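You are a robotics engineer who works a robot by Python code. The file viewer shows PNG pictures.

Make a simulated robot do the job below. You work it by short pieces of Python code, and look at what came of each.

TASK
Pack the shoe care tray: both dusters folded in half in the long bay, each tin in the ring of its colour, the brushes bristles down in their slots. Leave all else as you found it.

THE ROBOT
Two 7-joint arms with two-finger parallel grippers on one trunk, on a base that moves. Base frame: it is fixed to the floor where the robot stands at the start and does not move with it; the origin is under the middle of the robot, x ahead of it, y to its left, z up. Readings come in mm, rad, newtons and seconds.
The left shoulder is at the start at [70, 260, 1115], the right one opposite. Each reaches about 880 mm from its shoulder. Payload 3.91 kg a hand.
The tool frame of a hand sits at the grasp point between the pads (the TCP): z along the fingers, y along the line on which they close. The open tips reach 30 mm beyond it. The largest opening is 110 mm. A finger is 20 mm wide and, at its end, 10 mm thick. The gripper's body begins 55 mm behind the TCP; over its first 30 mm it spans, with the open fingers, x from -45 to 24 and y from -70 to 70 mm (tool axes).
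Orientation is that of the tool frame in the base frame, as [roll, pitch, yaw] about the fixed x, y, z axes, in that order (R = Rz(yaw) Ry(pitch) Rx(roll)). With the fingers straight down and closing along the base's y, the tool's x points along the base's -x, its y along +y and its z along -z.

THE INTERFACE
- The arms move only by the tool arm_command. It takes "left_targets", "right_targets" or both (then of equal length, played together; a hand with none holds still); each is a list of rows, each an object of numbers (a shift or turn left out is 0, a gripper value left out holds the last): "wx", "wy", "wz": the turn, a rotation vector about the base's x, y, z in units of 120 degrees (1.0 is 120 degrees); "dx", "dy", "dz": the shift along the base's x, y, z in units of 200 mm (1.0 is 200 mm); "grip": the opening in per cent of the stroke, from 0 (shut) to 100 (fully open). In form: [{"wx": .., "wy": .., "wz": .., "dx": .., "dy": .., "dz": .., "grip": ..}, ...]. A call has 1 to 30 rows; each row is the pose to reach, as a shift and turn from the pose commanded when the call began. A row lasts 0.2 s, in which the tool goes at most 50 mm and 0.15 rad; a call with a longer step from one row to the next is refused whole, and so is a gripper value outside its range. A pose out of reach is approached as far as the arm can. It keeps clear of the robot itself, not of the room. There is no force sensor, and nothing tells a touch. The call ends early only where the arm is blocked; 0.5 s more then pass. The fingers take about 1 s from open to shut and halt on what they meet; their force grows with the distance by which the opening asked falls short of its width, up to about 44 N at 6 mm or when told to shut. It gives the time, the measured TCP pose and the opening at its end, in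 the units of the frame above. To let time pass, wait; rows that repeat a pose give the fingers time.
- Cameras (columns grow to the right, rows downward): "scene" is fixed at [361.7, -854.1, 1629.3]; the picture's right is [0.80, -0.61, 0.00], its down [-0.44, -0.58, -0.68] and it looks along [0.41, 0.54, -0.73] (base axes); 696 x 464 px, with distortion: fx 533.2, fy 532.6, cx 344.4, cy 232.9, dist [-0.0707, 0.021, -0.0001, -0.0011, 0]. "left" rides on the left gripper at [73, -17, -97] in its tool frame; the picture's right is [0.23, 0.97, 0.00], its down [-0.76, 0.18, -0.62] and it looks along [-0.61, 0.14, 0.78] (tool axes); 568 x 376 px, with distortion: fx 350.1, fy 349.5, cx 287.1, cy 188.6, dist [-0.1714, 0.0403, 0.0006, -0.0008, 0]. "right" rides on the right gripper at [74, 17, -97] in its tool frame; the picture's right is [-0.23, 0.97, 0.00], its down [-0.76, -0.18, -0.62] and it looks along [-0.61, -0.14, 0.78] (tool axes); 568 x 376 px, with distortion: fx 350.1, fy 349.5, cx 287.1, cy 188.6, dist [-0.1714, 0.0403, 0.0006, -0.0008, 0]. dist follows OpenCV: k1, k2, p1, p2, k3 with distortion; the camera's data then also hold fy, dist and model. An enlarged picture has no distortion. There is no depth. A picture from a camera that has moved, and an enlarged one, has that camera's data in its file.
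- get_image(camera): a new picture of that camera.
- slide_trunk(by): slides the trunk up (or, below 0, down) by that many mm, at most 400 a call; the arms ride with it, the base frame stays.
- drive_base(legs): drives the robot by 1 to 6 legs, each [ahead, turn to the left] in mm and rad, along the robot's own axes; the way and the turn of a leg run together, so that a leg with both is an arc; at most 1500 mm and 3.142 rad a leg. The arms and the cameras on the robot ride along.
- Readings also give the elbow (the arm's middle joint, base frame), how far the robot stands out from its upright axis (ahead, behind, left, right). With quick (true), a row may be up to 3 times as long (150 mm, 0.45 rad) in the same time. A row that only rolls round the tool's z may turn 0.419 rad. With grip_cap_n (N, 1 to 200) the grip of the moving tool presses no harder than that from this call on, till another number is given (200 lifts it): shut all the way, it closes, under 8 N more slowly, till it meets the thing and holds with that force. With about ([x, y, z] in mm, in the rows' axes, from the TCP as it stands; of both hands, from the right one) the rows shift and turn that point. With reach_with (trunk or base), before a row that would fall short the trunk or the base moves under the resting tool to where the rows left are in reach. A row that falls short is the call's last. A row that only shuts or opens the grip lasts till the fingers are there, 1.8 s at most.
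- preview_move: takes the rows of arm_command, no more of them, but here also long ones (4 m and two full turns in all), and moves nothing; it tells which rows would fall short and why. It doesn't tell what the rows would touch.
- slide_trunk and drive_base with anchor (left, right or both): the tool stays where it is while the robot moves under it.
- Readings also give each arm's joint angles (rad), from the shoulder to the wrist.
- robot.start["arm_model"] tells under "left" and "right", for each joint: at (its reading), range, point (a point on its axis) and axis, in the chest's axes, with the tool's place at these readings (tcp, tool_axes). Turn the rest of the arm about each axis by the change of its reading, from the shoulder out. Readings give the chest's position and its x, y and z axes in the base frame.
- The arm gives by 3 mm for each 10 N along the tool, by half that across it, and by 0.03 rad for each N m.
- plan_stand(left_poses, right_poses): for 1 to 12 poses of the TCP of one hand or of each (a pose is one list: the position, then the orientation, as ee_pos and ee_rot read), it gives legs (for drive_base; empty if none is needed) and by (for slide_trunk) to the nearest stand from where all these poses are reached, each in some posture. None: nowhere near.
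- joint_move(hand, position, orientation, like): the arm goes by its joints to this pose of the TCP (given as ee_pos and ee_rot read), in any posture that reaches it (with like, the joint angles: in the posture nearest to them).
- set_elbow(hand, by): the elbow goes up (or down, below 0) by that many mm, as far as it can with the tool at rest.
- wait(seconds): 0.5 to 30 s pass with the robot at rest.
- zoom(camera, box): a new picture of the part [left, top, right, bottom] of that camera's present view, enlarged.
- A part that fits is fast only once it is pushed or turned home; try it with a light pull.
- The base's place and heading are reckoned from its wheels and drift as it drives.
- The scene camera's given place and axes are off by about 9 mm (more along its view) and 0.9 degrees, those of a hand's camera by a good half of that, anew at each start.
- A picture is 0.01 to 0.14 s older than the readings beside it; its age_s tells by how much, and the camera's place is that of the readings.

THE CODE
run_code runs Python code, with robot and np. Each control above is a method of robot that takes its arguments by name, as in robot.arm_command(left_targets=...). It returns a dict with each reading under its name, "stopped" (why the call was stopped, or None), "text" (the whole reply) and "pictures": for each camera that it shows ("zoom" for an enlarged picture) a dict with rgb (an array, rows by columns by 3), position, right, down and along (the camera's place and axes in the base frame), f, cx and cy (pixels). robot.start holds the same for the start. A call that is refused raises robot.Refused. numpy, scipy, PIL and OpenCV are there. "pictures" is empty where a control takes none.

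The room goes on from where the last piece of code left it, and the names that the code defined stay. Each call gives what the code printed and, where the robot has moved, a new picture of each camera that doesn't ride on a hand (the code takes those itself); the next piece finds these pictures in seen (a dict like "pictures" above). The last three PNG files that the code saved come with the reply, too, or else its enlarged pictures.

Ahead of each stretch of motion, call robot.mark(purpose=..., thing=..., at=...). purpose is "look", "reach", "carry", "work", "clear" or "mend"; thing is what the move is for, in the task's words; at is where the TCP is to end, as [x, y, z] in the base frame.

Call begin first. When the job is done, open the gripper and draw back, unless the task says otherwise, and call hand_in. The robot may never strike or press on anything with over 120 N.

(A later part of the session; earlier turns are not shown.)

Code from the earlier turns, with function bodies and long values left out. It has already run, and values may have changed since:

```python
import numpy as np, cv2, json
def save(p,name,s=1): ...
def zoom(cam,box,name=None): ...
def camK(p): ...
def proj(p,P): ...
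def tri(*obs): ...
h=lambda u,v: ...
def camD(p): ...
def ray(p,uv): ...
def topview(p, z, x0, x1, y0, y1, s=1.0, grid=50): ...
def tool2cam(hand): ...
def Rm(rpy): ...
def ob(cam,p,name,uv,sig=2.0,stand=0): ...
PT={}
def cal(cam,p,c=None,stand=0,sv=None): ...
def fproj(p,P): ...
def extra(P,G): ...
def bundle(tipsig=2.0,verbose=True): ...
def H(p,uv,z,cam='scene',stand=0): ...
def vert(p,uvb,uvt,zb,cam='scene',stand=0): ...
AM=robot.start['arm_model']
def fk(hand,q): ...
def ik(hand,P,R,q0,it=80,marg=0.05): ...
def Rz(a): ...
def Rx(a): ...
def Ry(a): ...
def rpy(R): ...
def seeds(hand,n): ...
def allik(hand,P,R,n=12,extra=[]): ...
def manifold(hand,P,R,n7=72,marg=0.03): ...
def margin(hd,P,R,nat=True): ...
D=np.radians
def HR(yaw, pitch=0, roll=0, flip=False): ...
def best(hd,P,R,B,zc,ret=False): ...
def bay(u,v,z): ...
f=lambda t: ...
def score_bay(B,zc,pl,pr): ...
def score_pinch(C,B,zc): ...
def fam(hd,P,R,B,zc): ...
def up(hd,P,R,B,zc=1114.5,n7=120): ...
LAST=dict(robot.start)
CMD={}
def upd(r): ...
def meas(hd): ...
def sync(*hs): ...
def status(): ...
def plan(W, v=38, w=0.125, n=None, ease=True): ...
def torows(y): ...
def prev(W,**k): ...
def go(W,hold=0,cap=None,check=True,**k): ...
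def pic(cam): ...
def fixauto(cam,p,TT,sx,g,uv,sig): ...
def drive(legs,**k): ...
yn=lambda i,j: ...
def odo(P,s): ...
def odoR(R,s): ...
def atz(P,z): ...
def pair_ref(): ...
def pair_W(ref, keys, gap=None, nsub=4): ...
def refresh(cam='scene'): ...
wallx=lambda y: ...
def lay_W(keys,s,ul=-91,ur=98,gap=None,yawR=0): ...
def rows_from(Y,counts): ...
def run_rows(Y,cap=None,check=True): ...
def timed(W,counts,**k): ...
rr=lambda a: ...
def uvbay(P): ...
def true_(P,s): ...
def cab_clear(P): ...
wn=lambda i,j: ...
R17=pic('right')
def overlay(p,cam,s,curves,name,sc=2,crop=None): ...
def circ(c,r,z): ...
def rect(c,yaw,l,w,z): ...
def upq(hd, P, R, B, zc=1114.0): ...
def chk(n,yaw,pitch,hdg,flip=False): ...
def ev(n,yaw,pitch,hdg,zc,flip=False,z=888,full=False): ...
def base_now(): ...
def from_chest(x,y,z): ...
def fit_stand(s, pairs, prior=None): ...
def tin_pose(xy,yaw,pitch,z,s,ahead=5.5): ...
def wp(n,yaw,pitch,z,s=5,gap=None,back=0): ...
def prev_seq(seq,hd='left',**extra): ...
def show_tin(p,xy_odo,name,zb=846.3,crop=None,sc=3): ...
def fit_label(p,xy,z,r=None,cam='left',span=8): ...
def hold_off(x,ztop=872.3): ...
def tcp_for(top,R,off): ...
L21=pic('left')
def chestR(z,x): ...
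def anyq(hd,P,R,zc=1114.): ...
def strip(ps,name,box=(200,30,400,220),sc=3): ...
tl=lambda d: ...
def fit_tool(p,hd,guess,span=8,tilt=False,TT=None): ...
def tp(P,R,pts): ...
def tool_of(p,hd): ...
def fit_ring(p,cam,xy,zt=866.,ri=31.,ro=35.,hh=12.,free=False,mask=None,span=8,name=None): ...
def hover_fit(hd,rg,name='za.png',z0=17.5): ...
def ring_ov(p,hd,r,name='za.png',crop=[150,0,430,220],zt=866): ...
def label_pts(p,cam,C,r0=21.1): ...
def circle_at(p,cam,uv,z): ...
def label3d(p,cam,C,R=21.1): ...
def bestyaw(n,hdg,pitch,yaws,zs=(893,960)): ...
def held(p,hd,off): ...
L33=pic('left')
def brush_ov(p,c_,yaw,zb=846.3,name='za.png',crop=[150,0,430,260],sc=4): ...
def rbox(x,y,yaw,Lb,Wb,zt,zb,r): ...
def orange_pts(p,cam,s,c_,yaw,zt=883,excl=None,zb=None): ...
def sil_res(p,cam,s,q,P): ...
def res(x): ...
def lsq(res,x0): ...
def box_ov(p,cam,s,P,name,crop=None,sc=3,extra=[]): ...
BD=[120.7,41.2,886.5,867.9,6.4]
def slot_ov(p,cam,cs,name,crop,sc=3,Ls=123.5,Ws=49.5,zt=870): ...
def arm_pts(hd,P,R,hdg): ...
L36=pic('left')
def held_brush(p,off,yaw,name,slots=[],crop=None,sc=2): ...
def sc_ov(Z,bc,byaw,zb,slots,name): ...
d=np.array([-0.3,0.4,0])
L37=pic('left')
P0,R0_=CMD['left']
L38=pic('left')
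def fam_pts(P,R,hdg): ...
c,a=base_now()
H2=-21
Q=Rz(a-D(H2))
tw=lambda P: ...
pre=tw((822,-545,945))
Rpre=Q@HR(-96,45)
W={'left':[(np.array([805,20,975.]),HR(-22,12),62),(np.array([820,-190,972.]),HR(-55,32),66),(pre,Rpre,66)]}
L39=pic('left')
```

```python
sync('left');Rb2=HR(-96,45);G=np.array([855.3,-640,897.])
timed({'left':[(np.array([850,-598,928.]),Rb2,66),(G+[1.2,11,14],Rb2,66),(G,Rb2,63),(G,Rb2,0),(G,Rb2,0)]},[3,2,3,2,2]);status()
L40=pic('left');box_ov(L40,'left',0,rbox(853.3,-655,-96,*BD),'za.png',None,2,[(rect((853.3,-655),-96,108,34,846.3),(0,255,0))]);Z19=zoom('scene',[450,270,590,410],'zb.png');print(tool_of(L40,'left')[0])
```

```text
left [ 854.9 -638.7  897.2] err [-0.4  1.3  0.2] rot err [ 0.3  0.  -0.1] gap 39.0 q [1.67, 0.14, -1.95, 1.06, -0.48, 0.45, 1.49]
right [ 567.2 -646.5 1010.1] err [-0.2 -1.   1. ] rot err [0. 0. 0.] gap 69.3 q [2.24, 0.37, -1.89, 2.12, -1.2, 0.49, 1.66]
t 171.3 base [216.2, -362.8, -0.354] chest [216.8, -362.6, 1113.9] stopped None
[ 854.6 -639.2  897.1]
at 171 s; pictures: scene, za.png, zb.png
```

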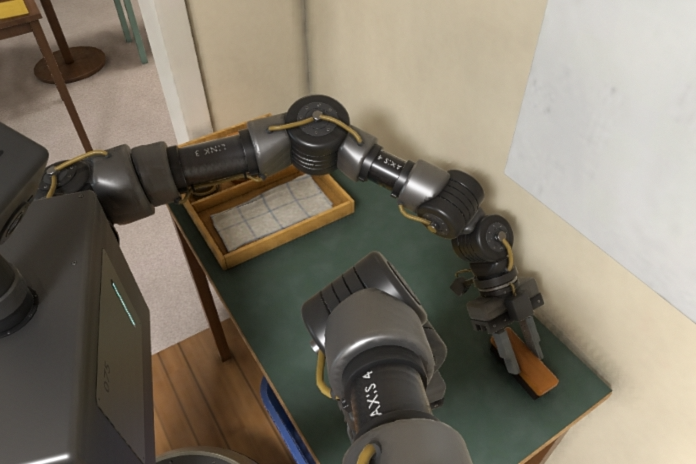

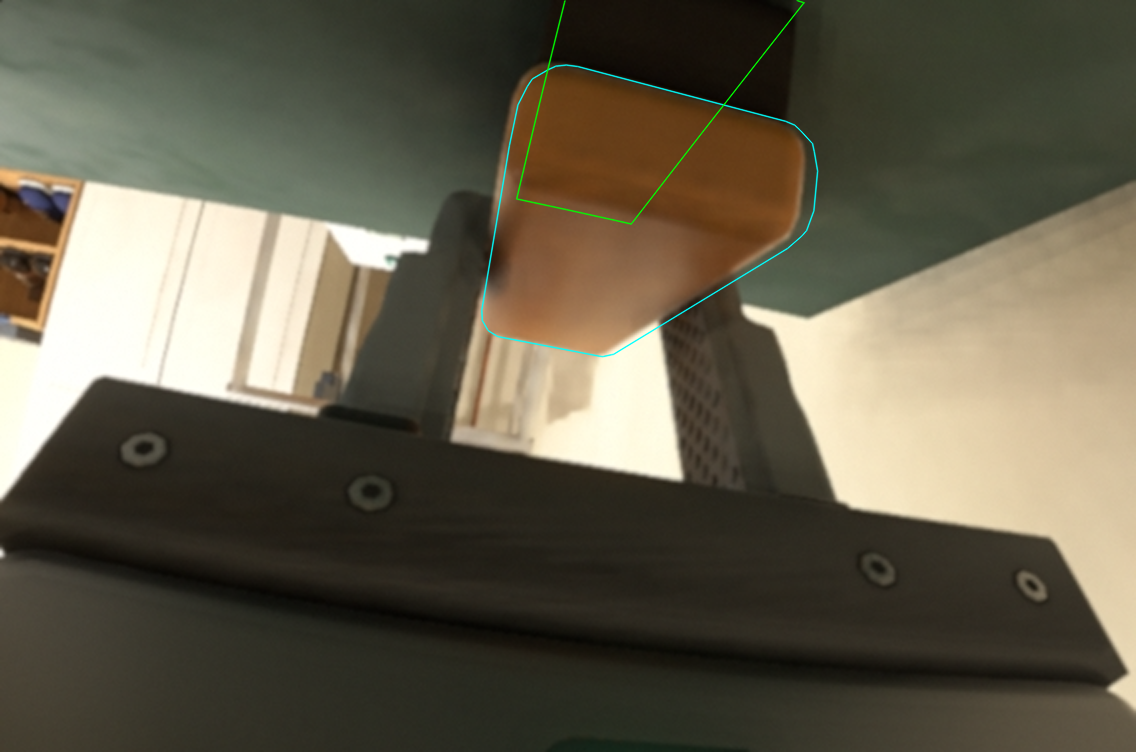

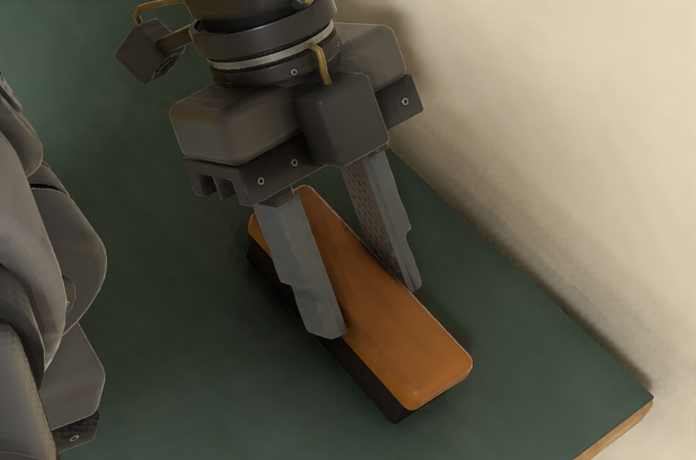

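```python
TT=tool_of(L40,'left');offb2=TT[1].T@(np.array([852.1,-655,886.5])-TT[0]);print(offb2)
sync('left');P0=CMD['left'][0];c,a=base_now();ad=np.degrees(a);H3=19;Q=Rz(a-D(H3))
W={'left':[(P0+[-2,6,22],Rb2,None),(np.array([815,-540,945.]),HR(-90,45),None),(from_chest(560,240,982),HR(ad-30,45),None)]}
prev_seq(W['left']+[(tw((646,146,960)),Q@HR(-4,45),0),(tw((646,146,904)),Q@HR(-4,45),0),(tw((610,146,965)),Q@HR(-4,45),0)])
robot.mark(purpose='carry',thing='second brush',at=[646,146,905])
go(W,v=30,w=0.11);status();assert 35<LAST['left_finger_gap']<43
drive([[0,float(D(H3)-LAST['robot x, y, heading'][2])]]);status();print(LAST['left_elbow'])
L41=pic('left');save(L41,'l.png',2);strip([L40,L41],'zb.png',box=(200,0,460,220),sc=2)
```

```text
[-3.9 -0.9 18.8]
every row is in reach
left [ 825.5 -331.5  981.1] err [ 0.2  0.1 -0.9] rot err [-0.4 -0.1  0.2] gap 39.0 q [2.03, 0.93, -1.98, 2.18, -0.78, -0.31, 2.24]
right [ 567.3 -646.2 1010.2] err [-0.1 -0.7  1.1] rot err [0. 0. 0.] gap 69.3 q [2.24, 0.37, -1.89, 2.12, -1.2, 0.49, 1.66]
t 174.7 base [216.2, -362.8, -0.354] chest [216.7, -361.3, 1112.2] stopped None
left [665.4  49.8 981.7] err [0. 0. 0.] rot err [0. 0. 0.] gap 39.0 q [2.03, 0.93, -1.98, 2.18, -0.78, -0.31, 2.23]
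right [ 668.1 -355.6 1009. ] err [0. 0. 0.] rot err [0. 0. 0.] gap 69.3 q [2.24, 0.38, -1.89, 2.12, -1.2, 0.49, 1.65]
t 177.6 base [217.7, -362.9, 0.333] chest [216.7, -361.5, 1112.2] stopped None
[320.7, 254.4, 1210.4]
at 178 s; pictures: scene, l.png, zb.png
```

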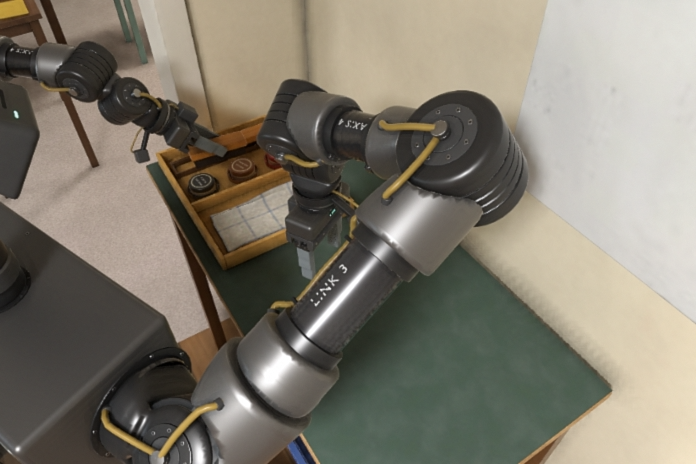

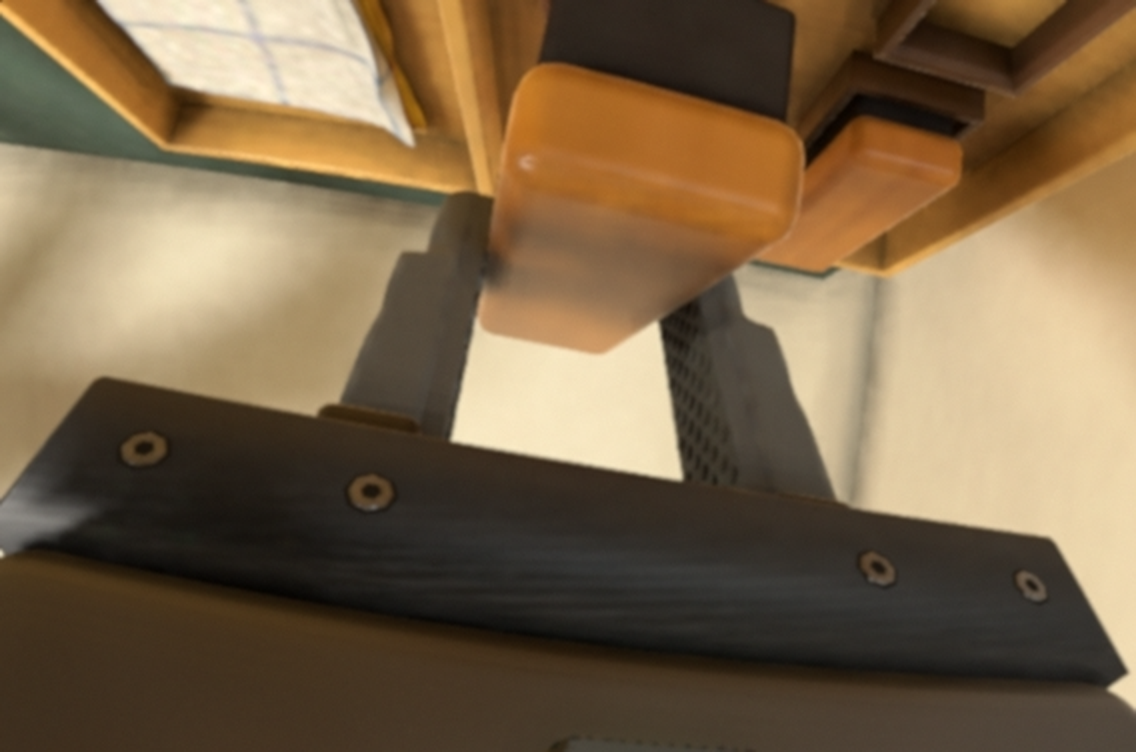

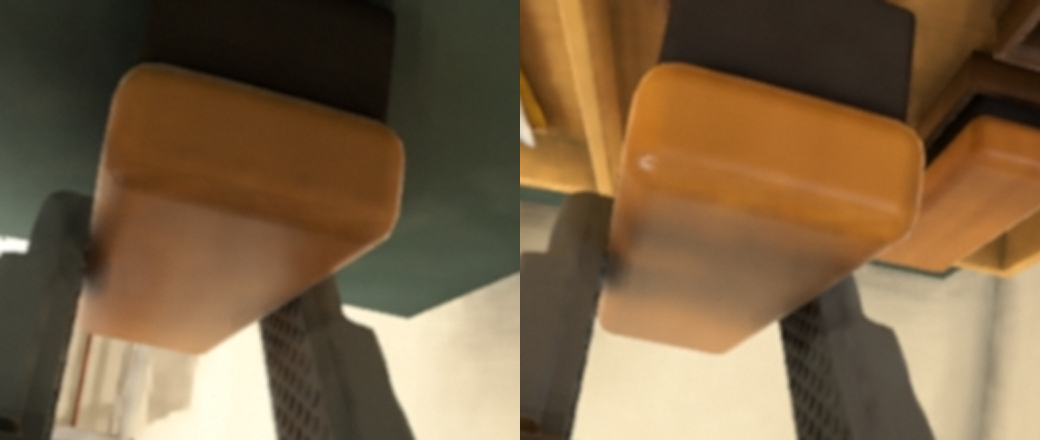

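```python
e=[H(L41,h(*uv),868.5,'left')[:2] for uv in [(879,57),(1015,96)]];print(e,'tFLt',H(L41,h(889,275),880,'left'),PT['tFLt'])
s1=np.r_[(e[0]+e[1])/2,0]-61*Rz(D(-3.9))@[1,0,0];print(s1)
s1=0.5*s1+0.5*np.array([662,146,0]);sync('left');Rs=HR(-3.9,45);Hh=tcp_for(atz(s1,929),Rs,offb2);print(Hh)
go({'left':[(atz(Hh*0.85+CMD['left'][0]*0.15,968),Rs,None),(Hh,Rs,None)]},v=28);status();print(LAST['left_elbow'])
L42=pic('left');TT=tool_of(L42,'left');C=TT[0]+TT[1]@offb2;print(C)
Z20=zoom('scene',[160,115,250,190]);sc_ov(Z20,(660,141),-3.9,C[2]-40.2,[(660,141,-3.9)],'za.png');save(L42,'l.png',2)
```

```text
[array([725.8, 117.2]), array([729.6, 164.1])] tFLt [887.2 189.7 880. ] [878.8 185.3 879.9]
[666.8 144.8   0. ]
[648.5 147.4 939.5]
left [647.7 147.3 939.4] err [-0.8 -0.1 -0.1] rot err [-0.1  0.1 -0.3] gap 39.0 q [1.96, 1.12, -2.03, 2.07, -0.7, -0.28, 2.01]
right [ 668.  -355.5 1009.1] err [-0.1  0.1  0.1] rot err [0. 0. 0.] gap 69.3 q [2.24, 0.38, -1.89, 2.12, -1.2, 0.5, 1.65]
t 179.3 base [217.7, -362.9, 0.333] chest [216.3, -362.8, 1110.8] stopped None
[258.8, 275.6, 1171.4]
[664.3 144.7 930.2]
at 179 s; pictures: scene, za.png, l.png
```

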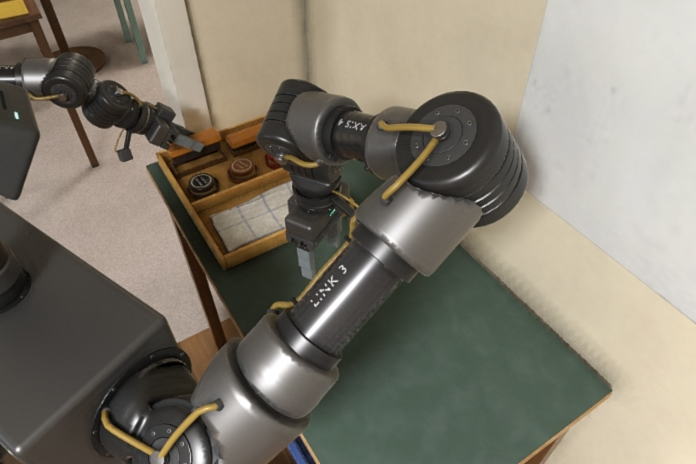

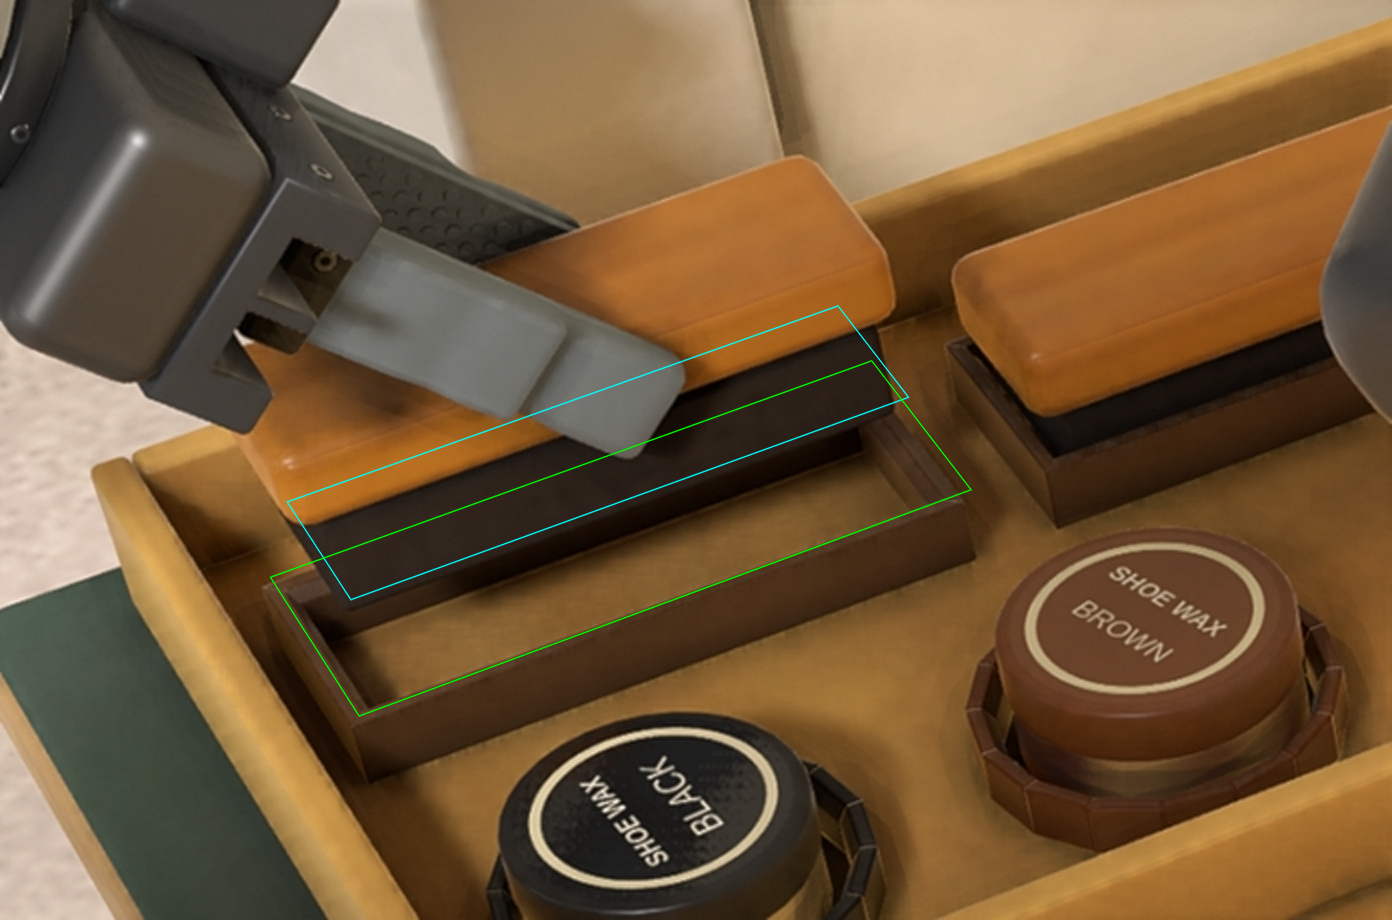

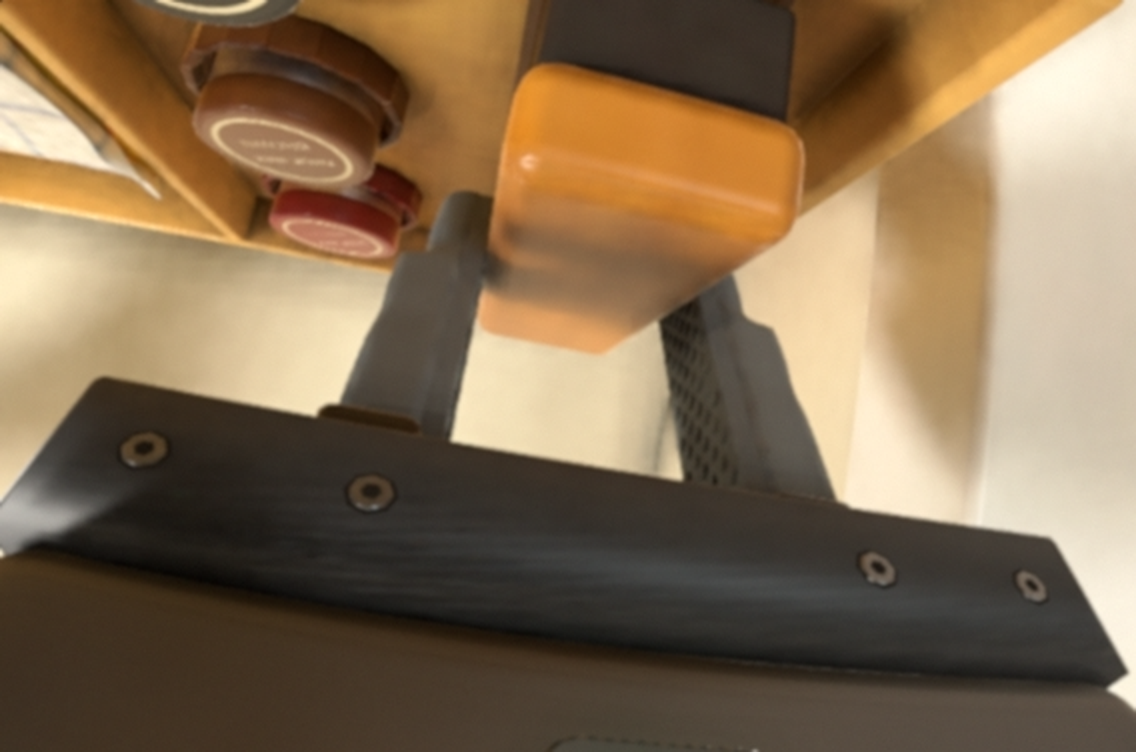

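```python
E=[H(L42,h(*uv),868.3,'left') for uv in [(529,2),(517,84)]];eyv=Rz(D(-3.9))@[0,1,0];exv=Rz(D(-3.9))@[1,0,0]
lat_err=np.mean([(p-C)@eyv+24 for p in E]);print(E,'slot centre minus brush, sideways',lat_err)
sync('left');P0,R0_=CMD['left'];d=exv*1.0+eyv*float(np.clip(0.5*lat_err+0.5*2.0,-1,3));dz=894.7-C[2];print(d,dz)
timed({'left':[(P0+d+[0,0,-15],R0_,None),(P0+d+[0,0,dz],R0_,None)]},[2,4]);status()
L43=pic('left');print(tool_of(L43,'left')[0]);zoom('scene',[160,115,250,190],'za.png');strip([L42,L43],'zb.png',box=(200,0,460,220),sc=2)
```

```text
[array([656.8, 122.9, 868.3]), array([692.2, 120.9, 868.3])] slot centre minus brush, sideways 1.9439239196988787
[1.1 1.9 0. ] -35.50567396151678
left [650.4 147.  905.2] err [ 1.6 -2.2  1.3] rot err [0. 0. 0.] gap 39.0 q [1.86, 1.12, -2.03, 2.05, -0.62, -0.32, 1.95]
right [ 667.9 -355.6 1009.1] err [-0.2  0.   0.1] rot err [0. 0. 0.] gap 69.3 q [2.24, 0.38, -1.89, 2.12, -1.2, 0.5, 1.65]
t 180.8 base [217.7, -362.9, 0.333] chest [216.2, -362.9, 1110.8] stopped None
[649.8 146.4 906.2]
at 181 s; pictures: scene, za.png, zb.png
```

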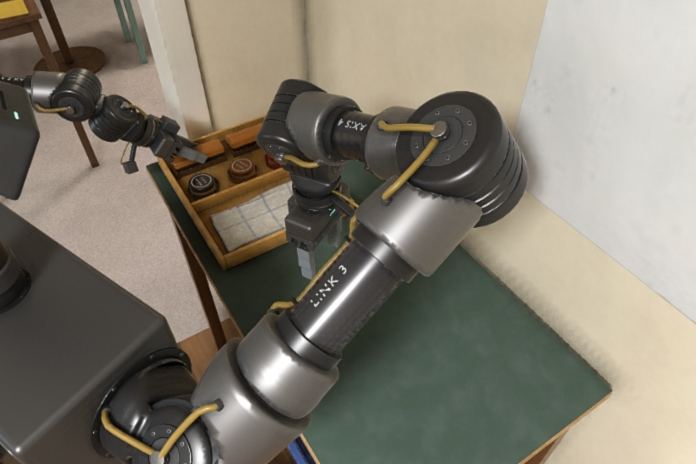

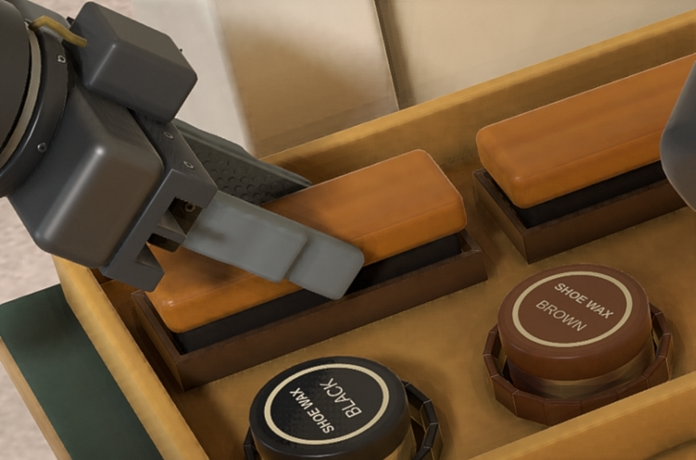

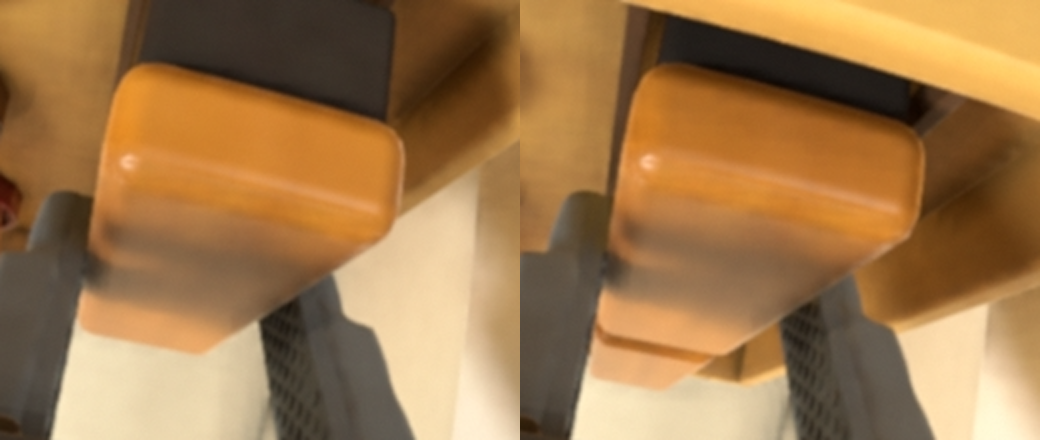

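```python
P0,R0_=CMD['left'];sync('right');Pr,Rr=CMD['right']
end=np.array([590,10,1030.]);Rend=HR(-8,12)
robot.mark(purpose='clear',thing='second brush',at=end.tolist())
timed({'left':[(P0,R0_,44),(P0+[0,0,0.5],R0_,54),(P0+[-18,0,48],R0_,58),(np.array([610,90,1005.]),HR(-6,30),100),(end,Rend,110)],
       'right':[(Pr,Rr,None),(Pr,Rr,None),(Pr,Rr,None),(Pr+[-10,-6,8],Rr,100),(Pr+[-20,-12,16],Rr,110)]},[1,2,3,4,4]);status()
L44=pic('left');save(L44,'l.png',2);zoom('scene',[150,105,370,280],'za.png');zoom('left',[130,0,568,270],'zb.png');
```

```text
left [ 591.1   10.7 1031.3] err [1.1 0.7 1.3] rot err [ 0.5 -0.1  0.2] gap 109.6 q [2.29, 0.65, -1.94, 2.13, -1.22, 0.34, 2.58]
right [ 648.3 -368.2 1026.5] err [ 0.4 -0.6  1.4] rot err [-0.2 -0.   0.1] gap 110.2 q [2.28, 0.4, -1.85, 2.2, -1.2, 0.53, 1.72]
t 184.6 base [217.7, -362.9, 0.333] chest [216.1, -361.4, 1114.2] stopped None
at 185 s; pictures: scene, l.png, za.png, zb.png
```

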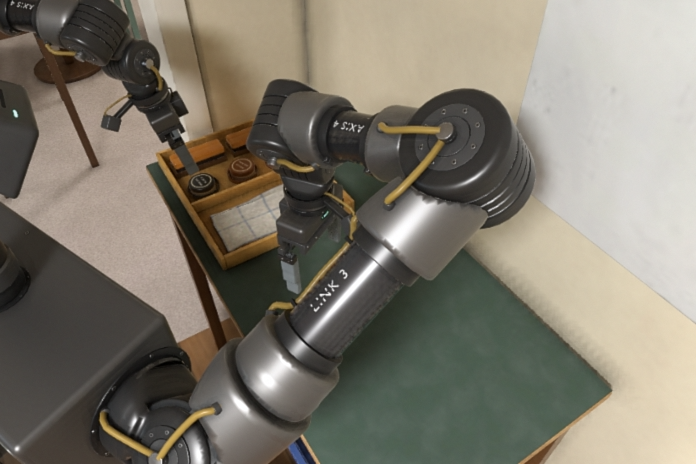

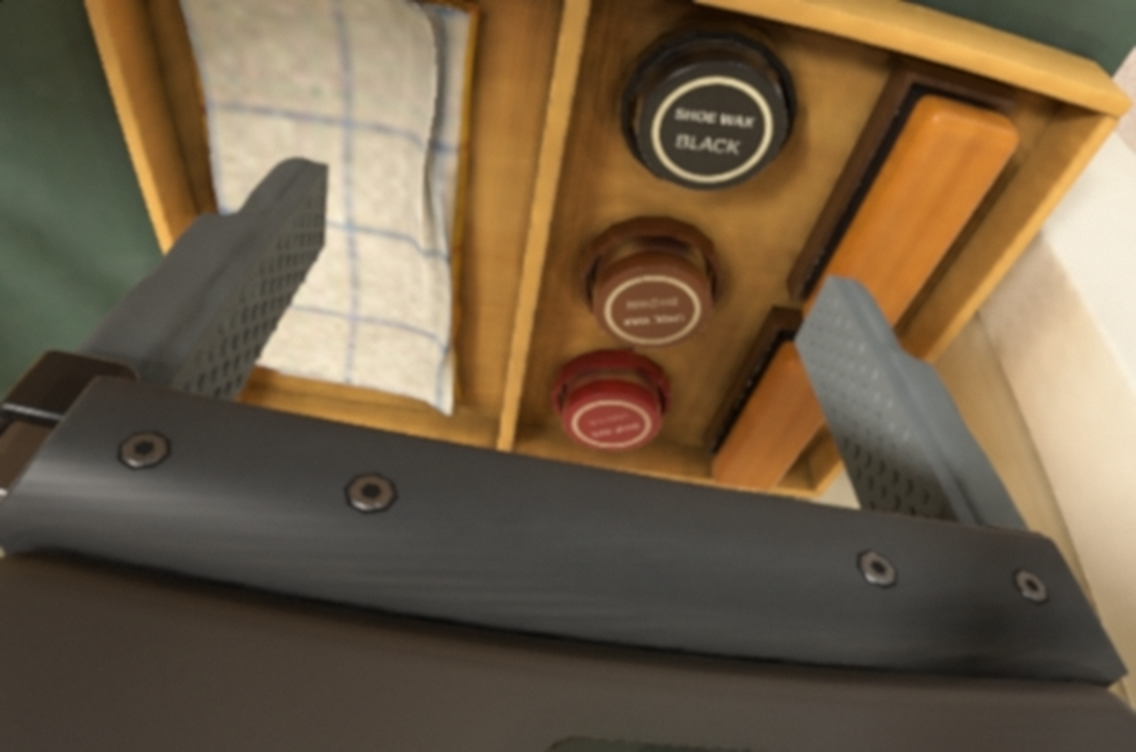

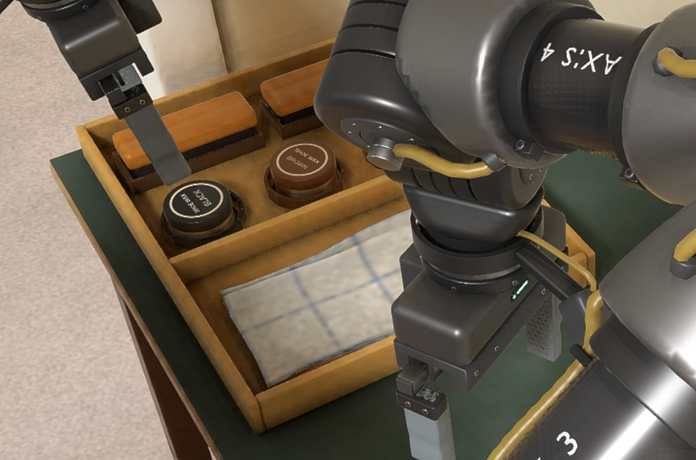

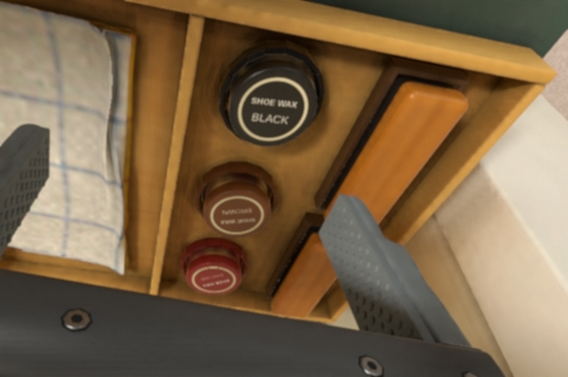

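```python
print('white fold, far corner',tri((cal('left',L21),h(315,401)),(cal('left',L33),h(297,283)),(cal('left',L42),h(158,197)),(cal('left',L44),h(450,413)),(cal('right',R17),h(479,77))))
for n,xy in (('black',(631,55)),('brown',(725,49)),('red',(819,43))):
    x,s_=fit_label(L44,xy,880,r=21.1);print(n,x[:2],s_,label3d(L44,'left',[x[0],x[1],880]))
Z21=zoom('scene',[160,115,250,190]);P=rbox(659,142,-3.9,120.7,41.2,894,875.5,6.4);box_ov(Z21,'scene',0,P,'za.png',None,2)
zoom('left',[70,0,290,220],'zb.png');R44=pic('right');save(R44,'r.png',2)
```

```text
white fold, far corner (array([836.2, -49.4, 872. ]), [1.242474363567017, 0.9771457506735034, 1.7613932269931856, 2.5680023485640766, 0.21425920205194085])
black [631.6  54.9] 106.5 (array([632.1,  55.1, 879. ]), 72, np.float64(0.03))
brown [728.3  49. ] 44.3 (array([729.1,  49.2, 879.2]), 57, np.float64(0.04))
red [821.6  41.8] 26.6 (array([823.9,  42.1, 878.2]), 38, np.float64(0.07))
at 185 s; pictures: za.png, zb.png, r.png
```

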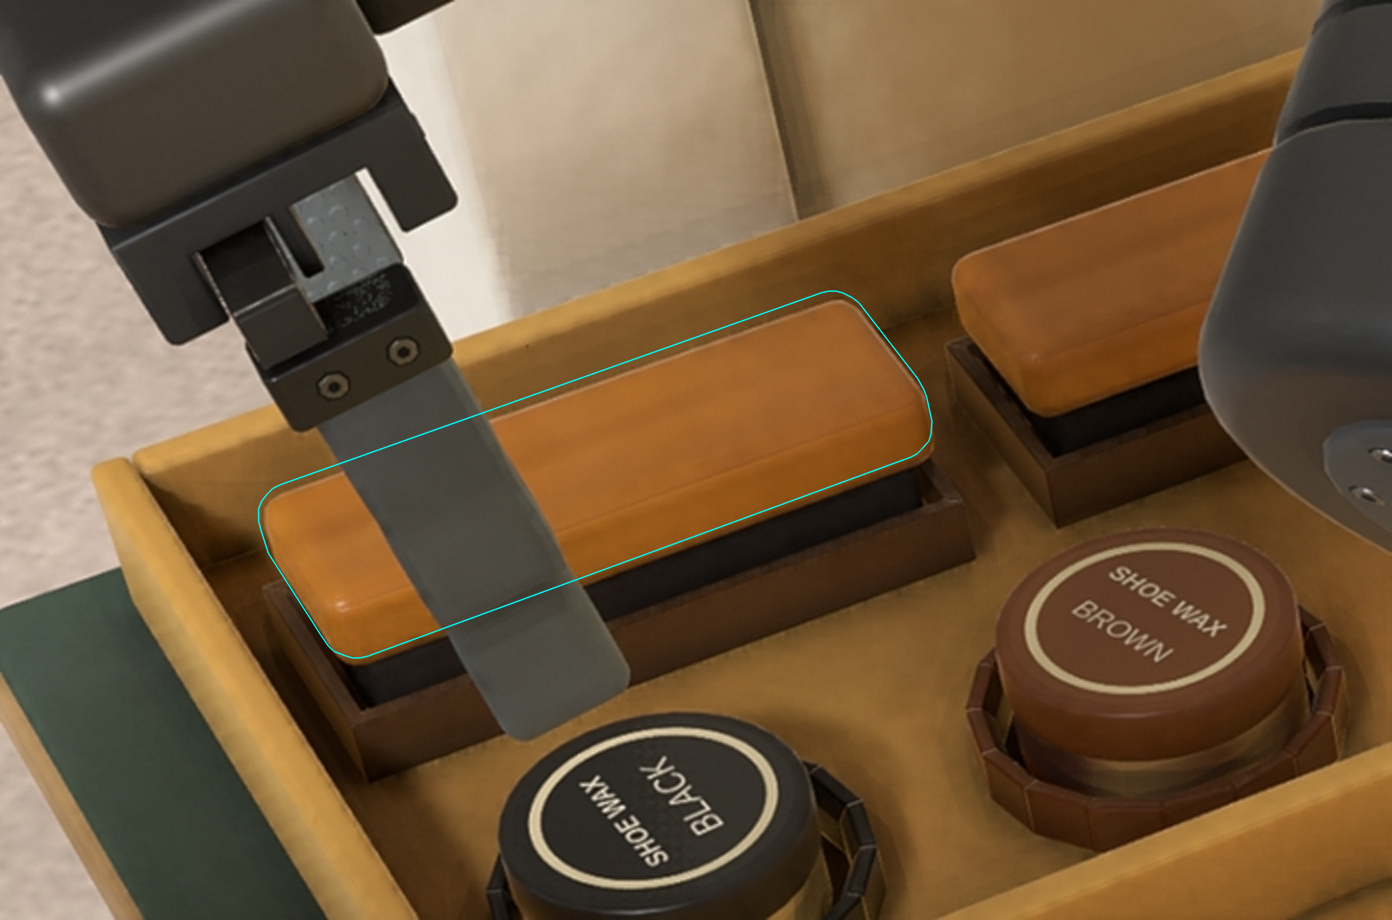

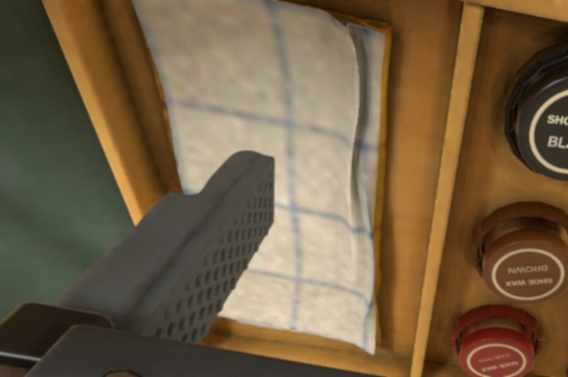

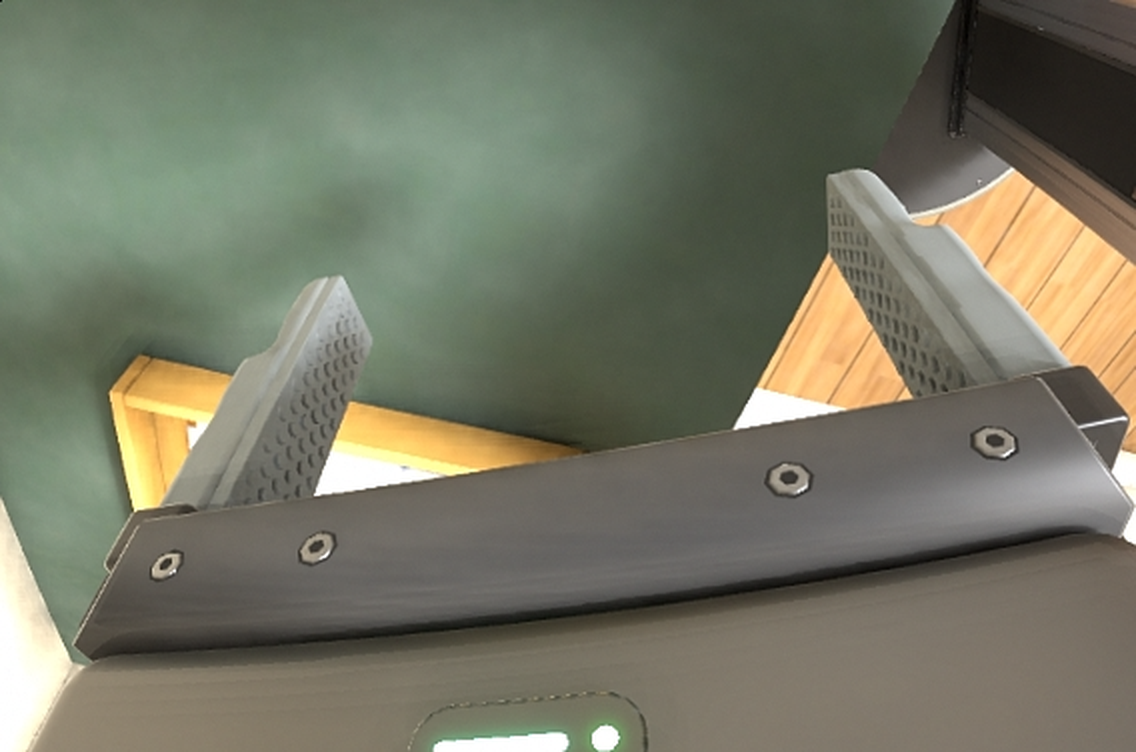

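Request:
hand_in()

```text
Handed in.
```

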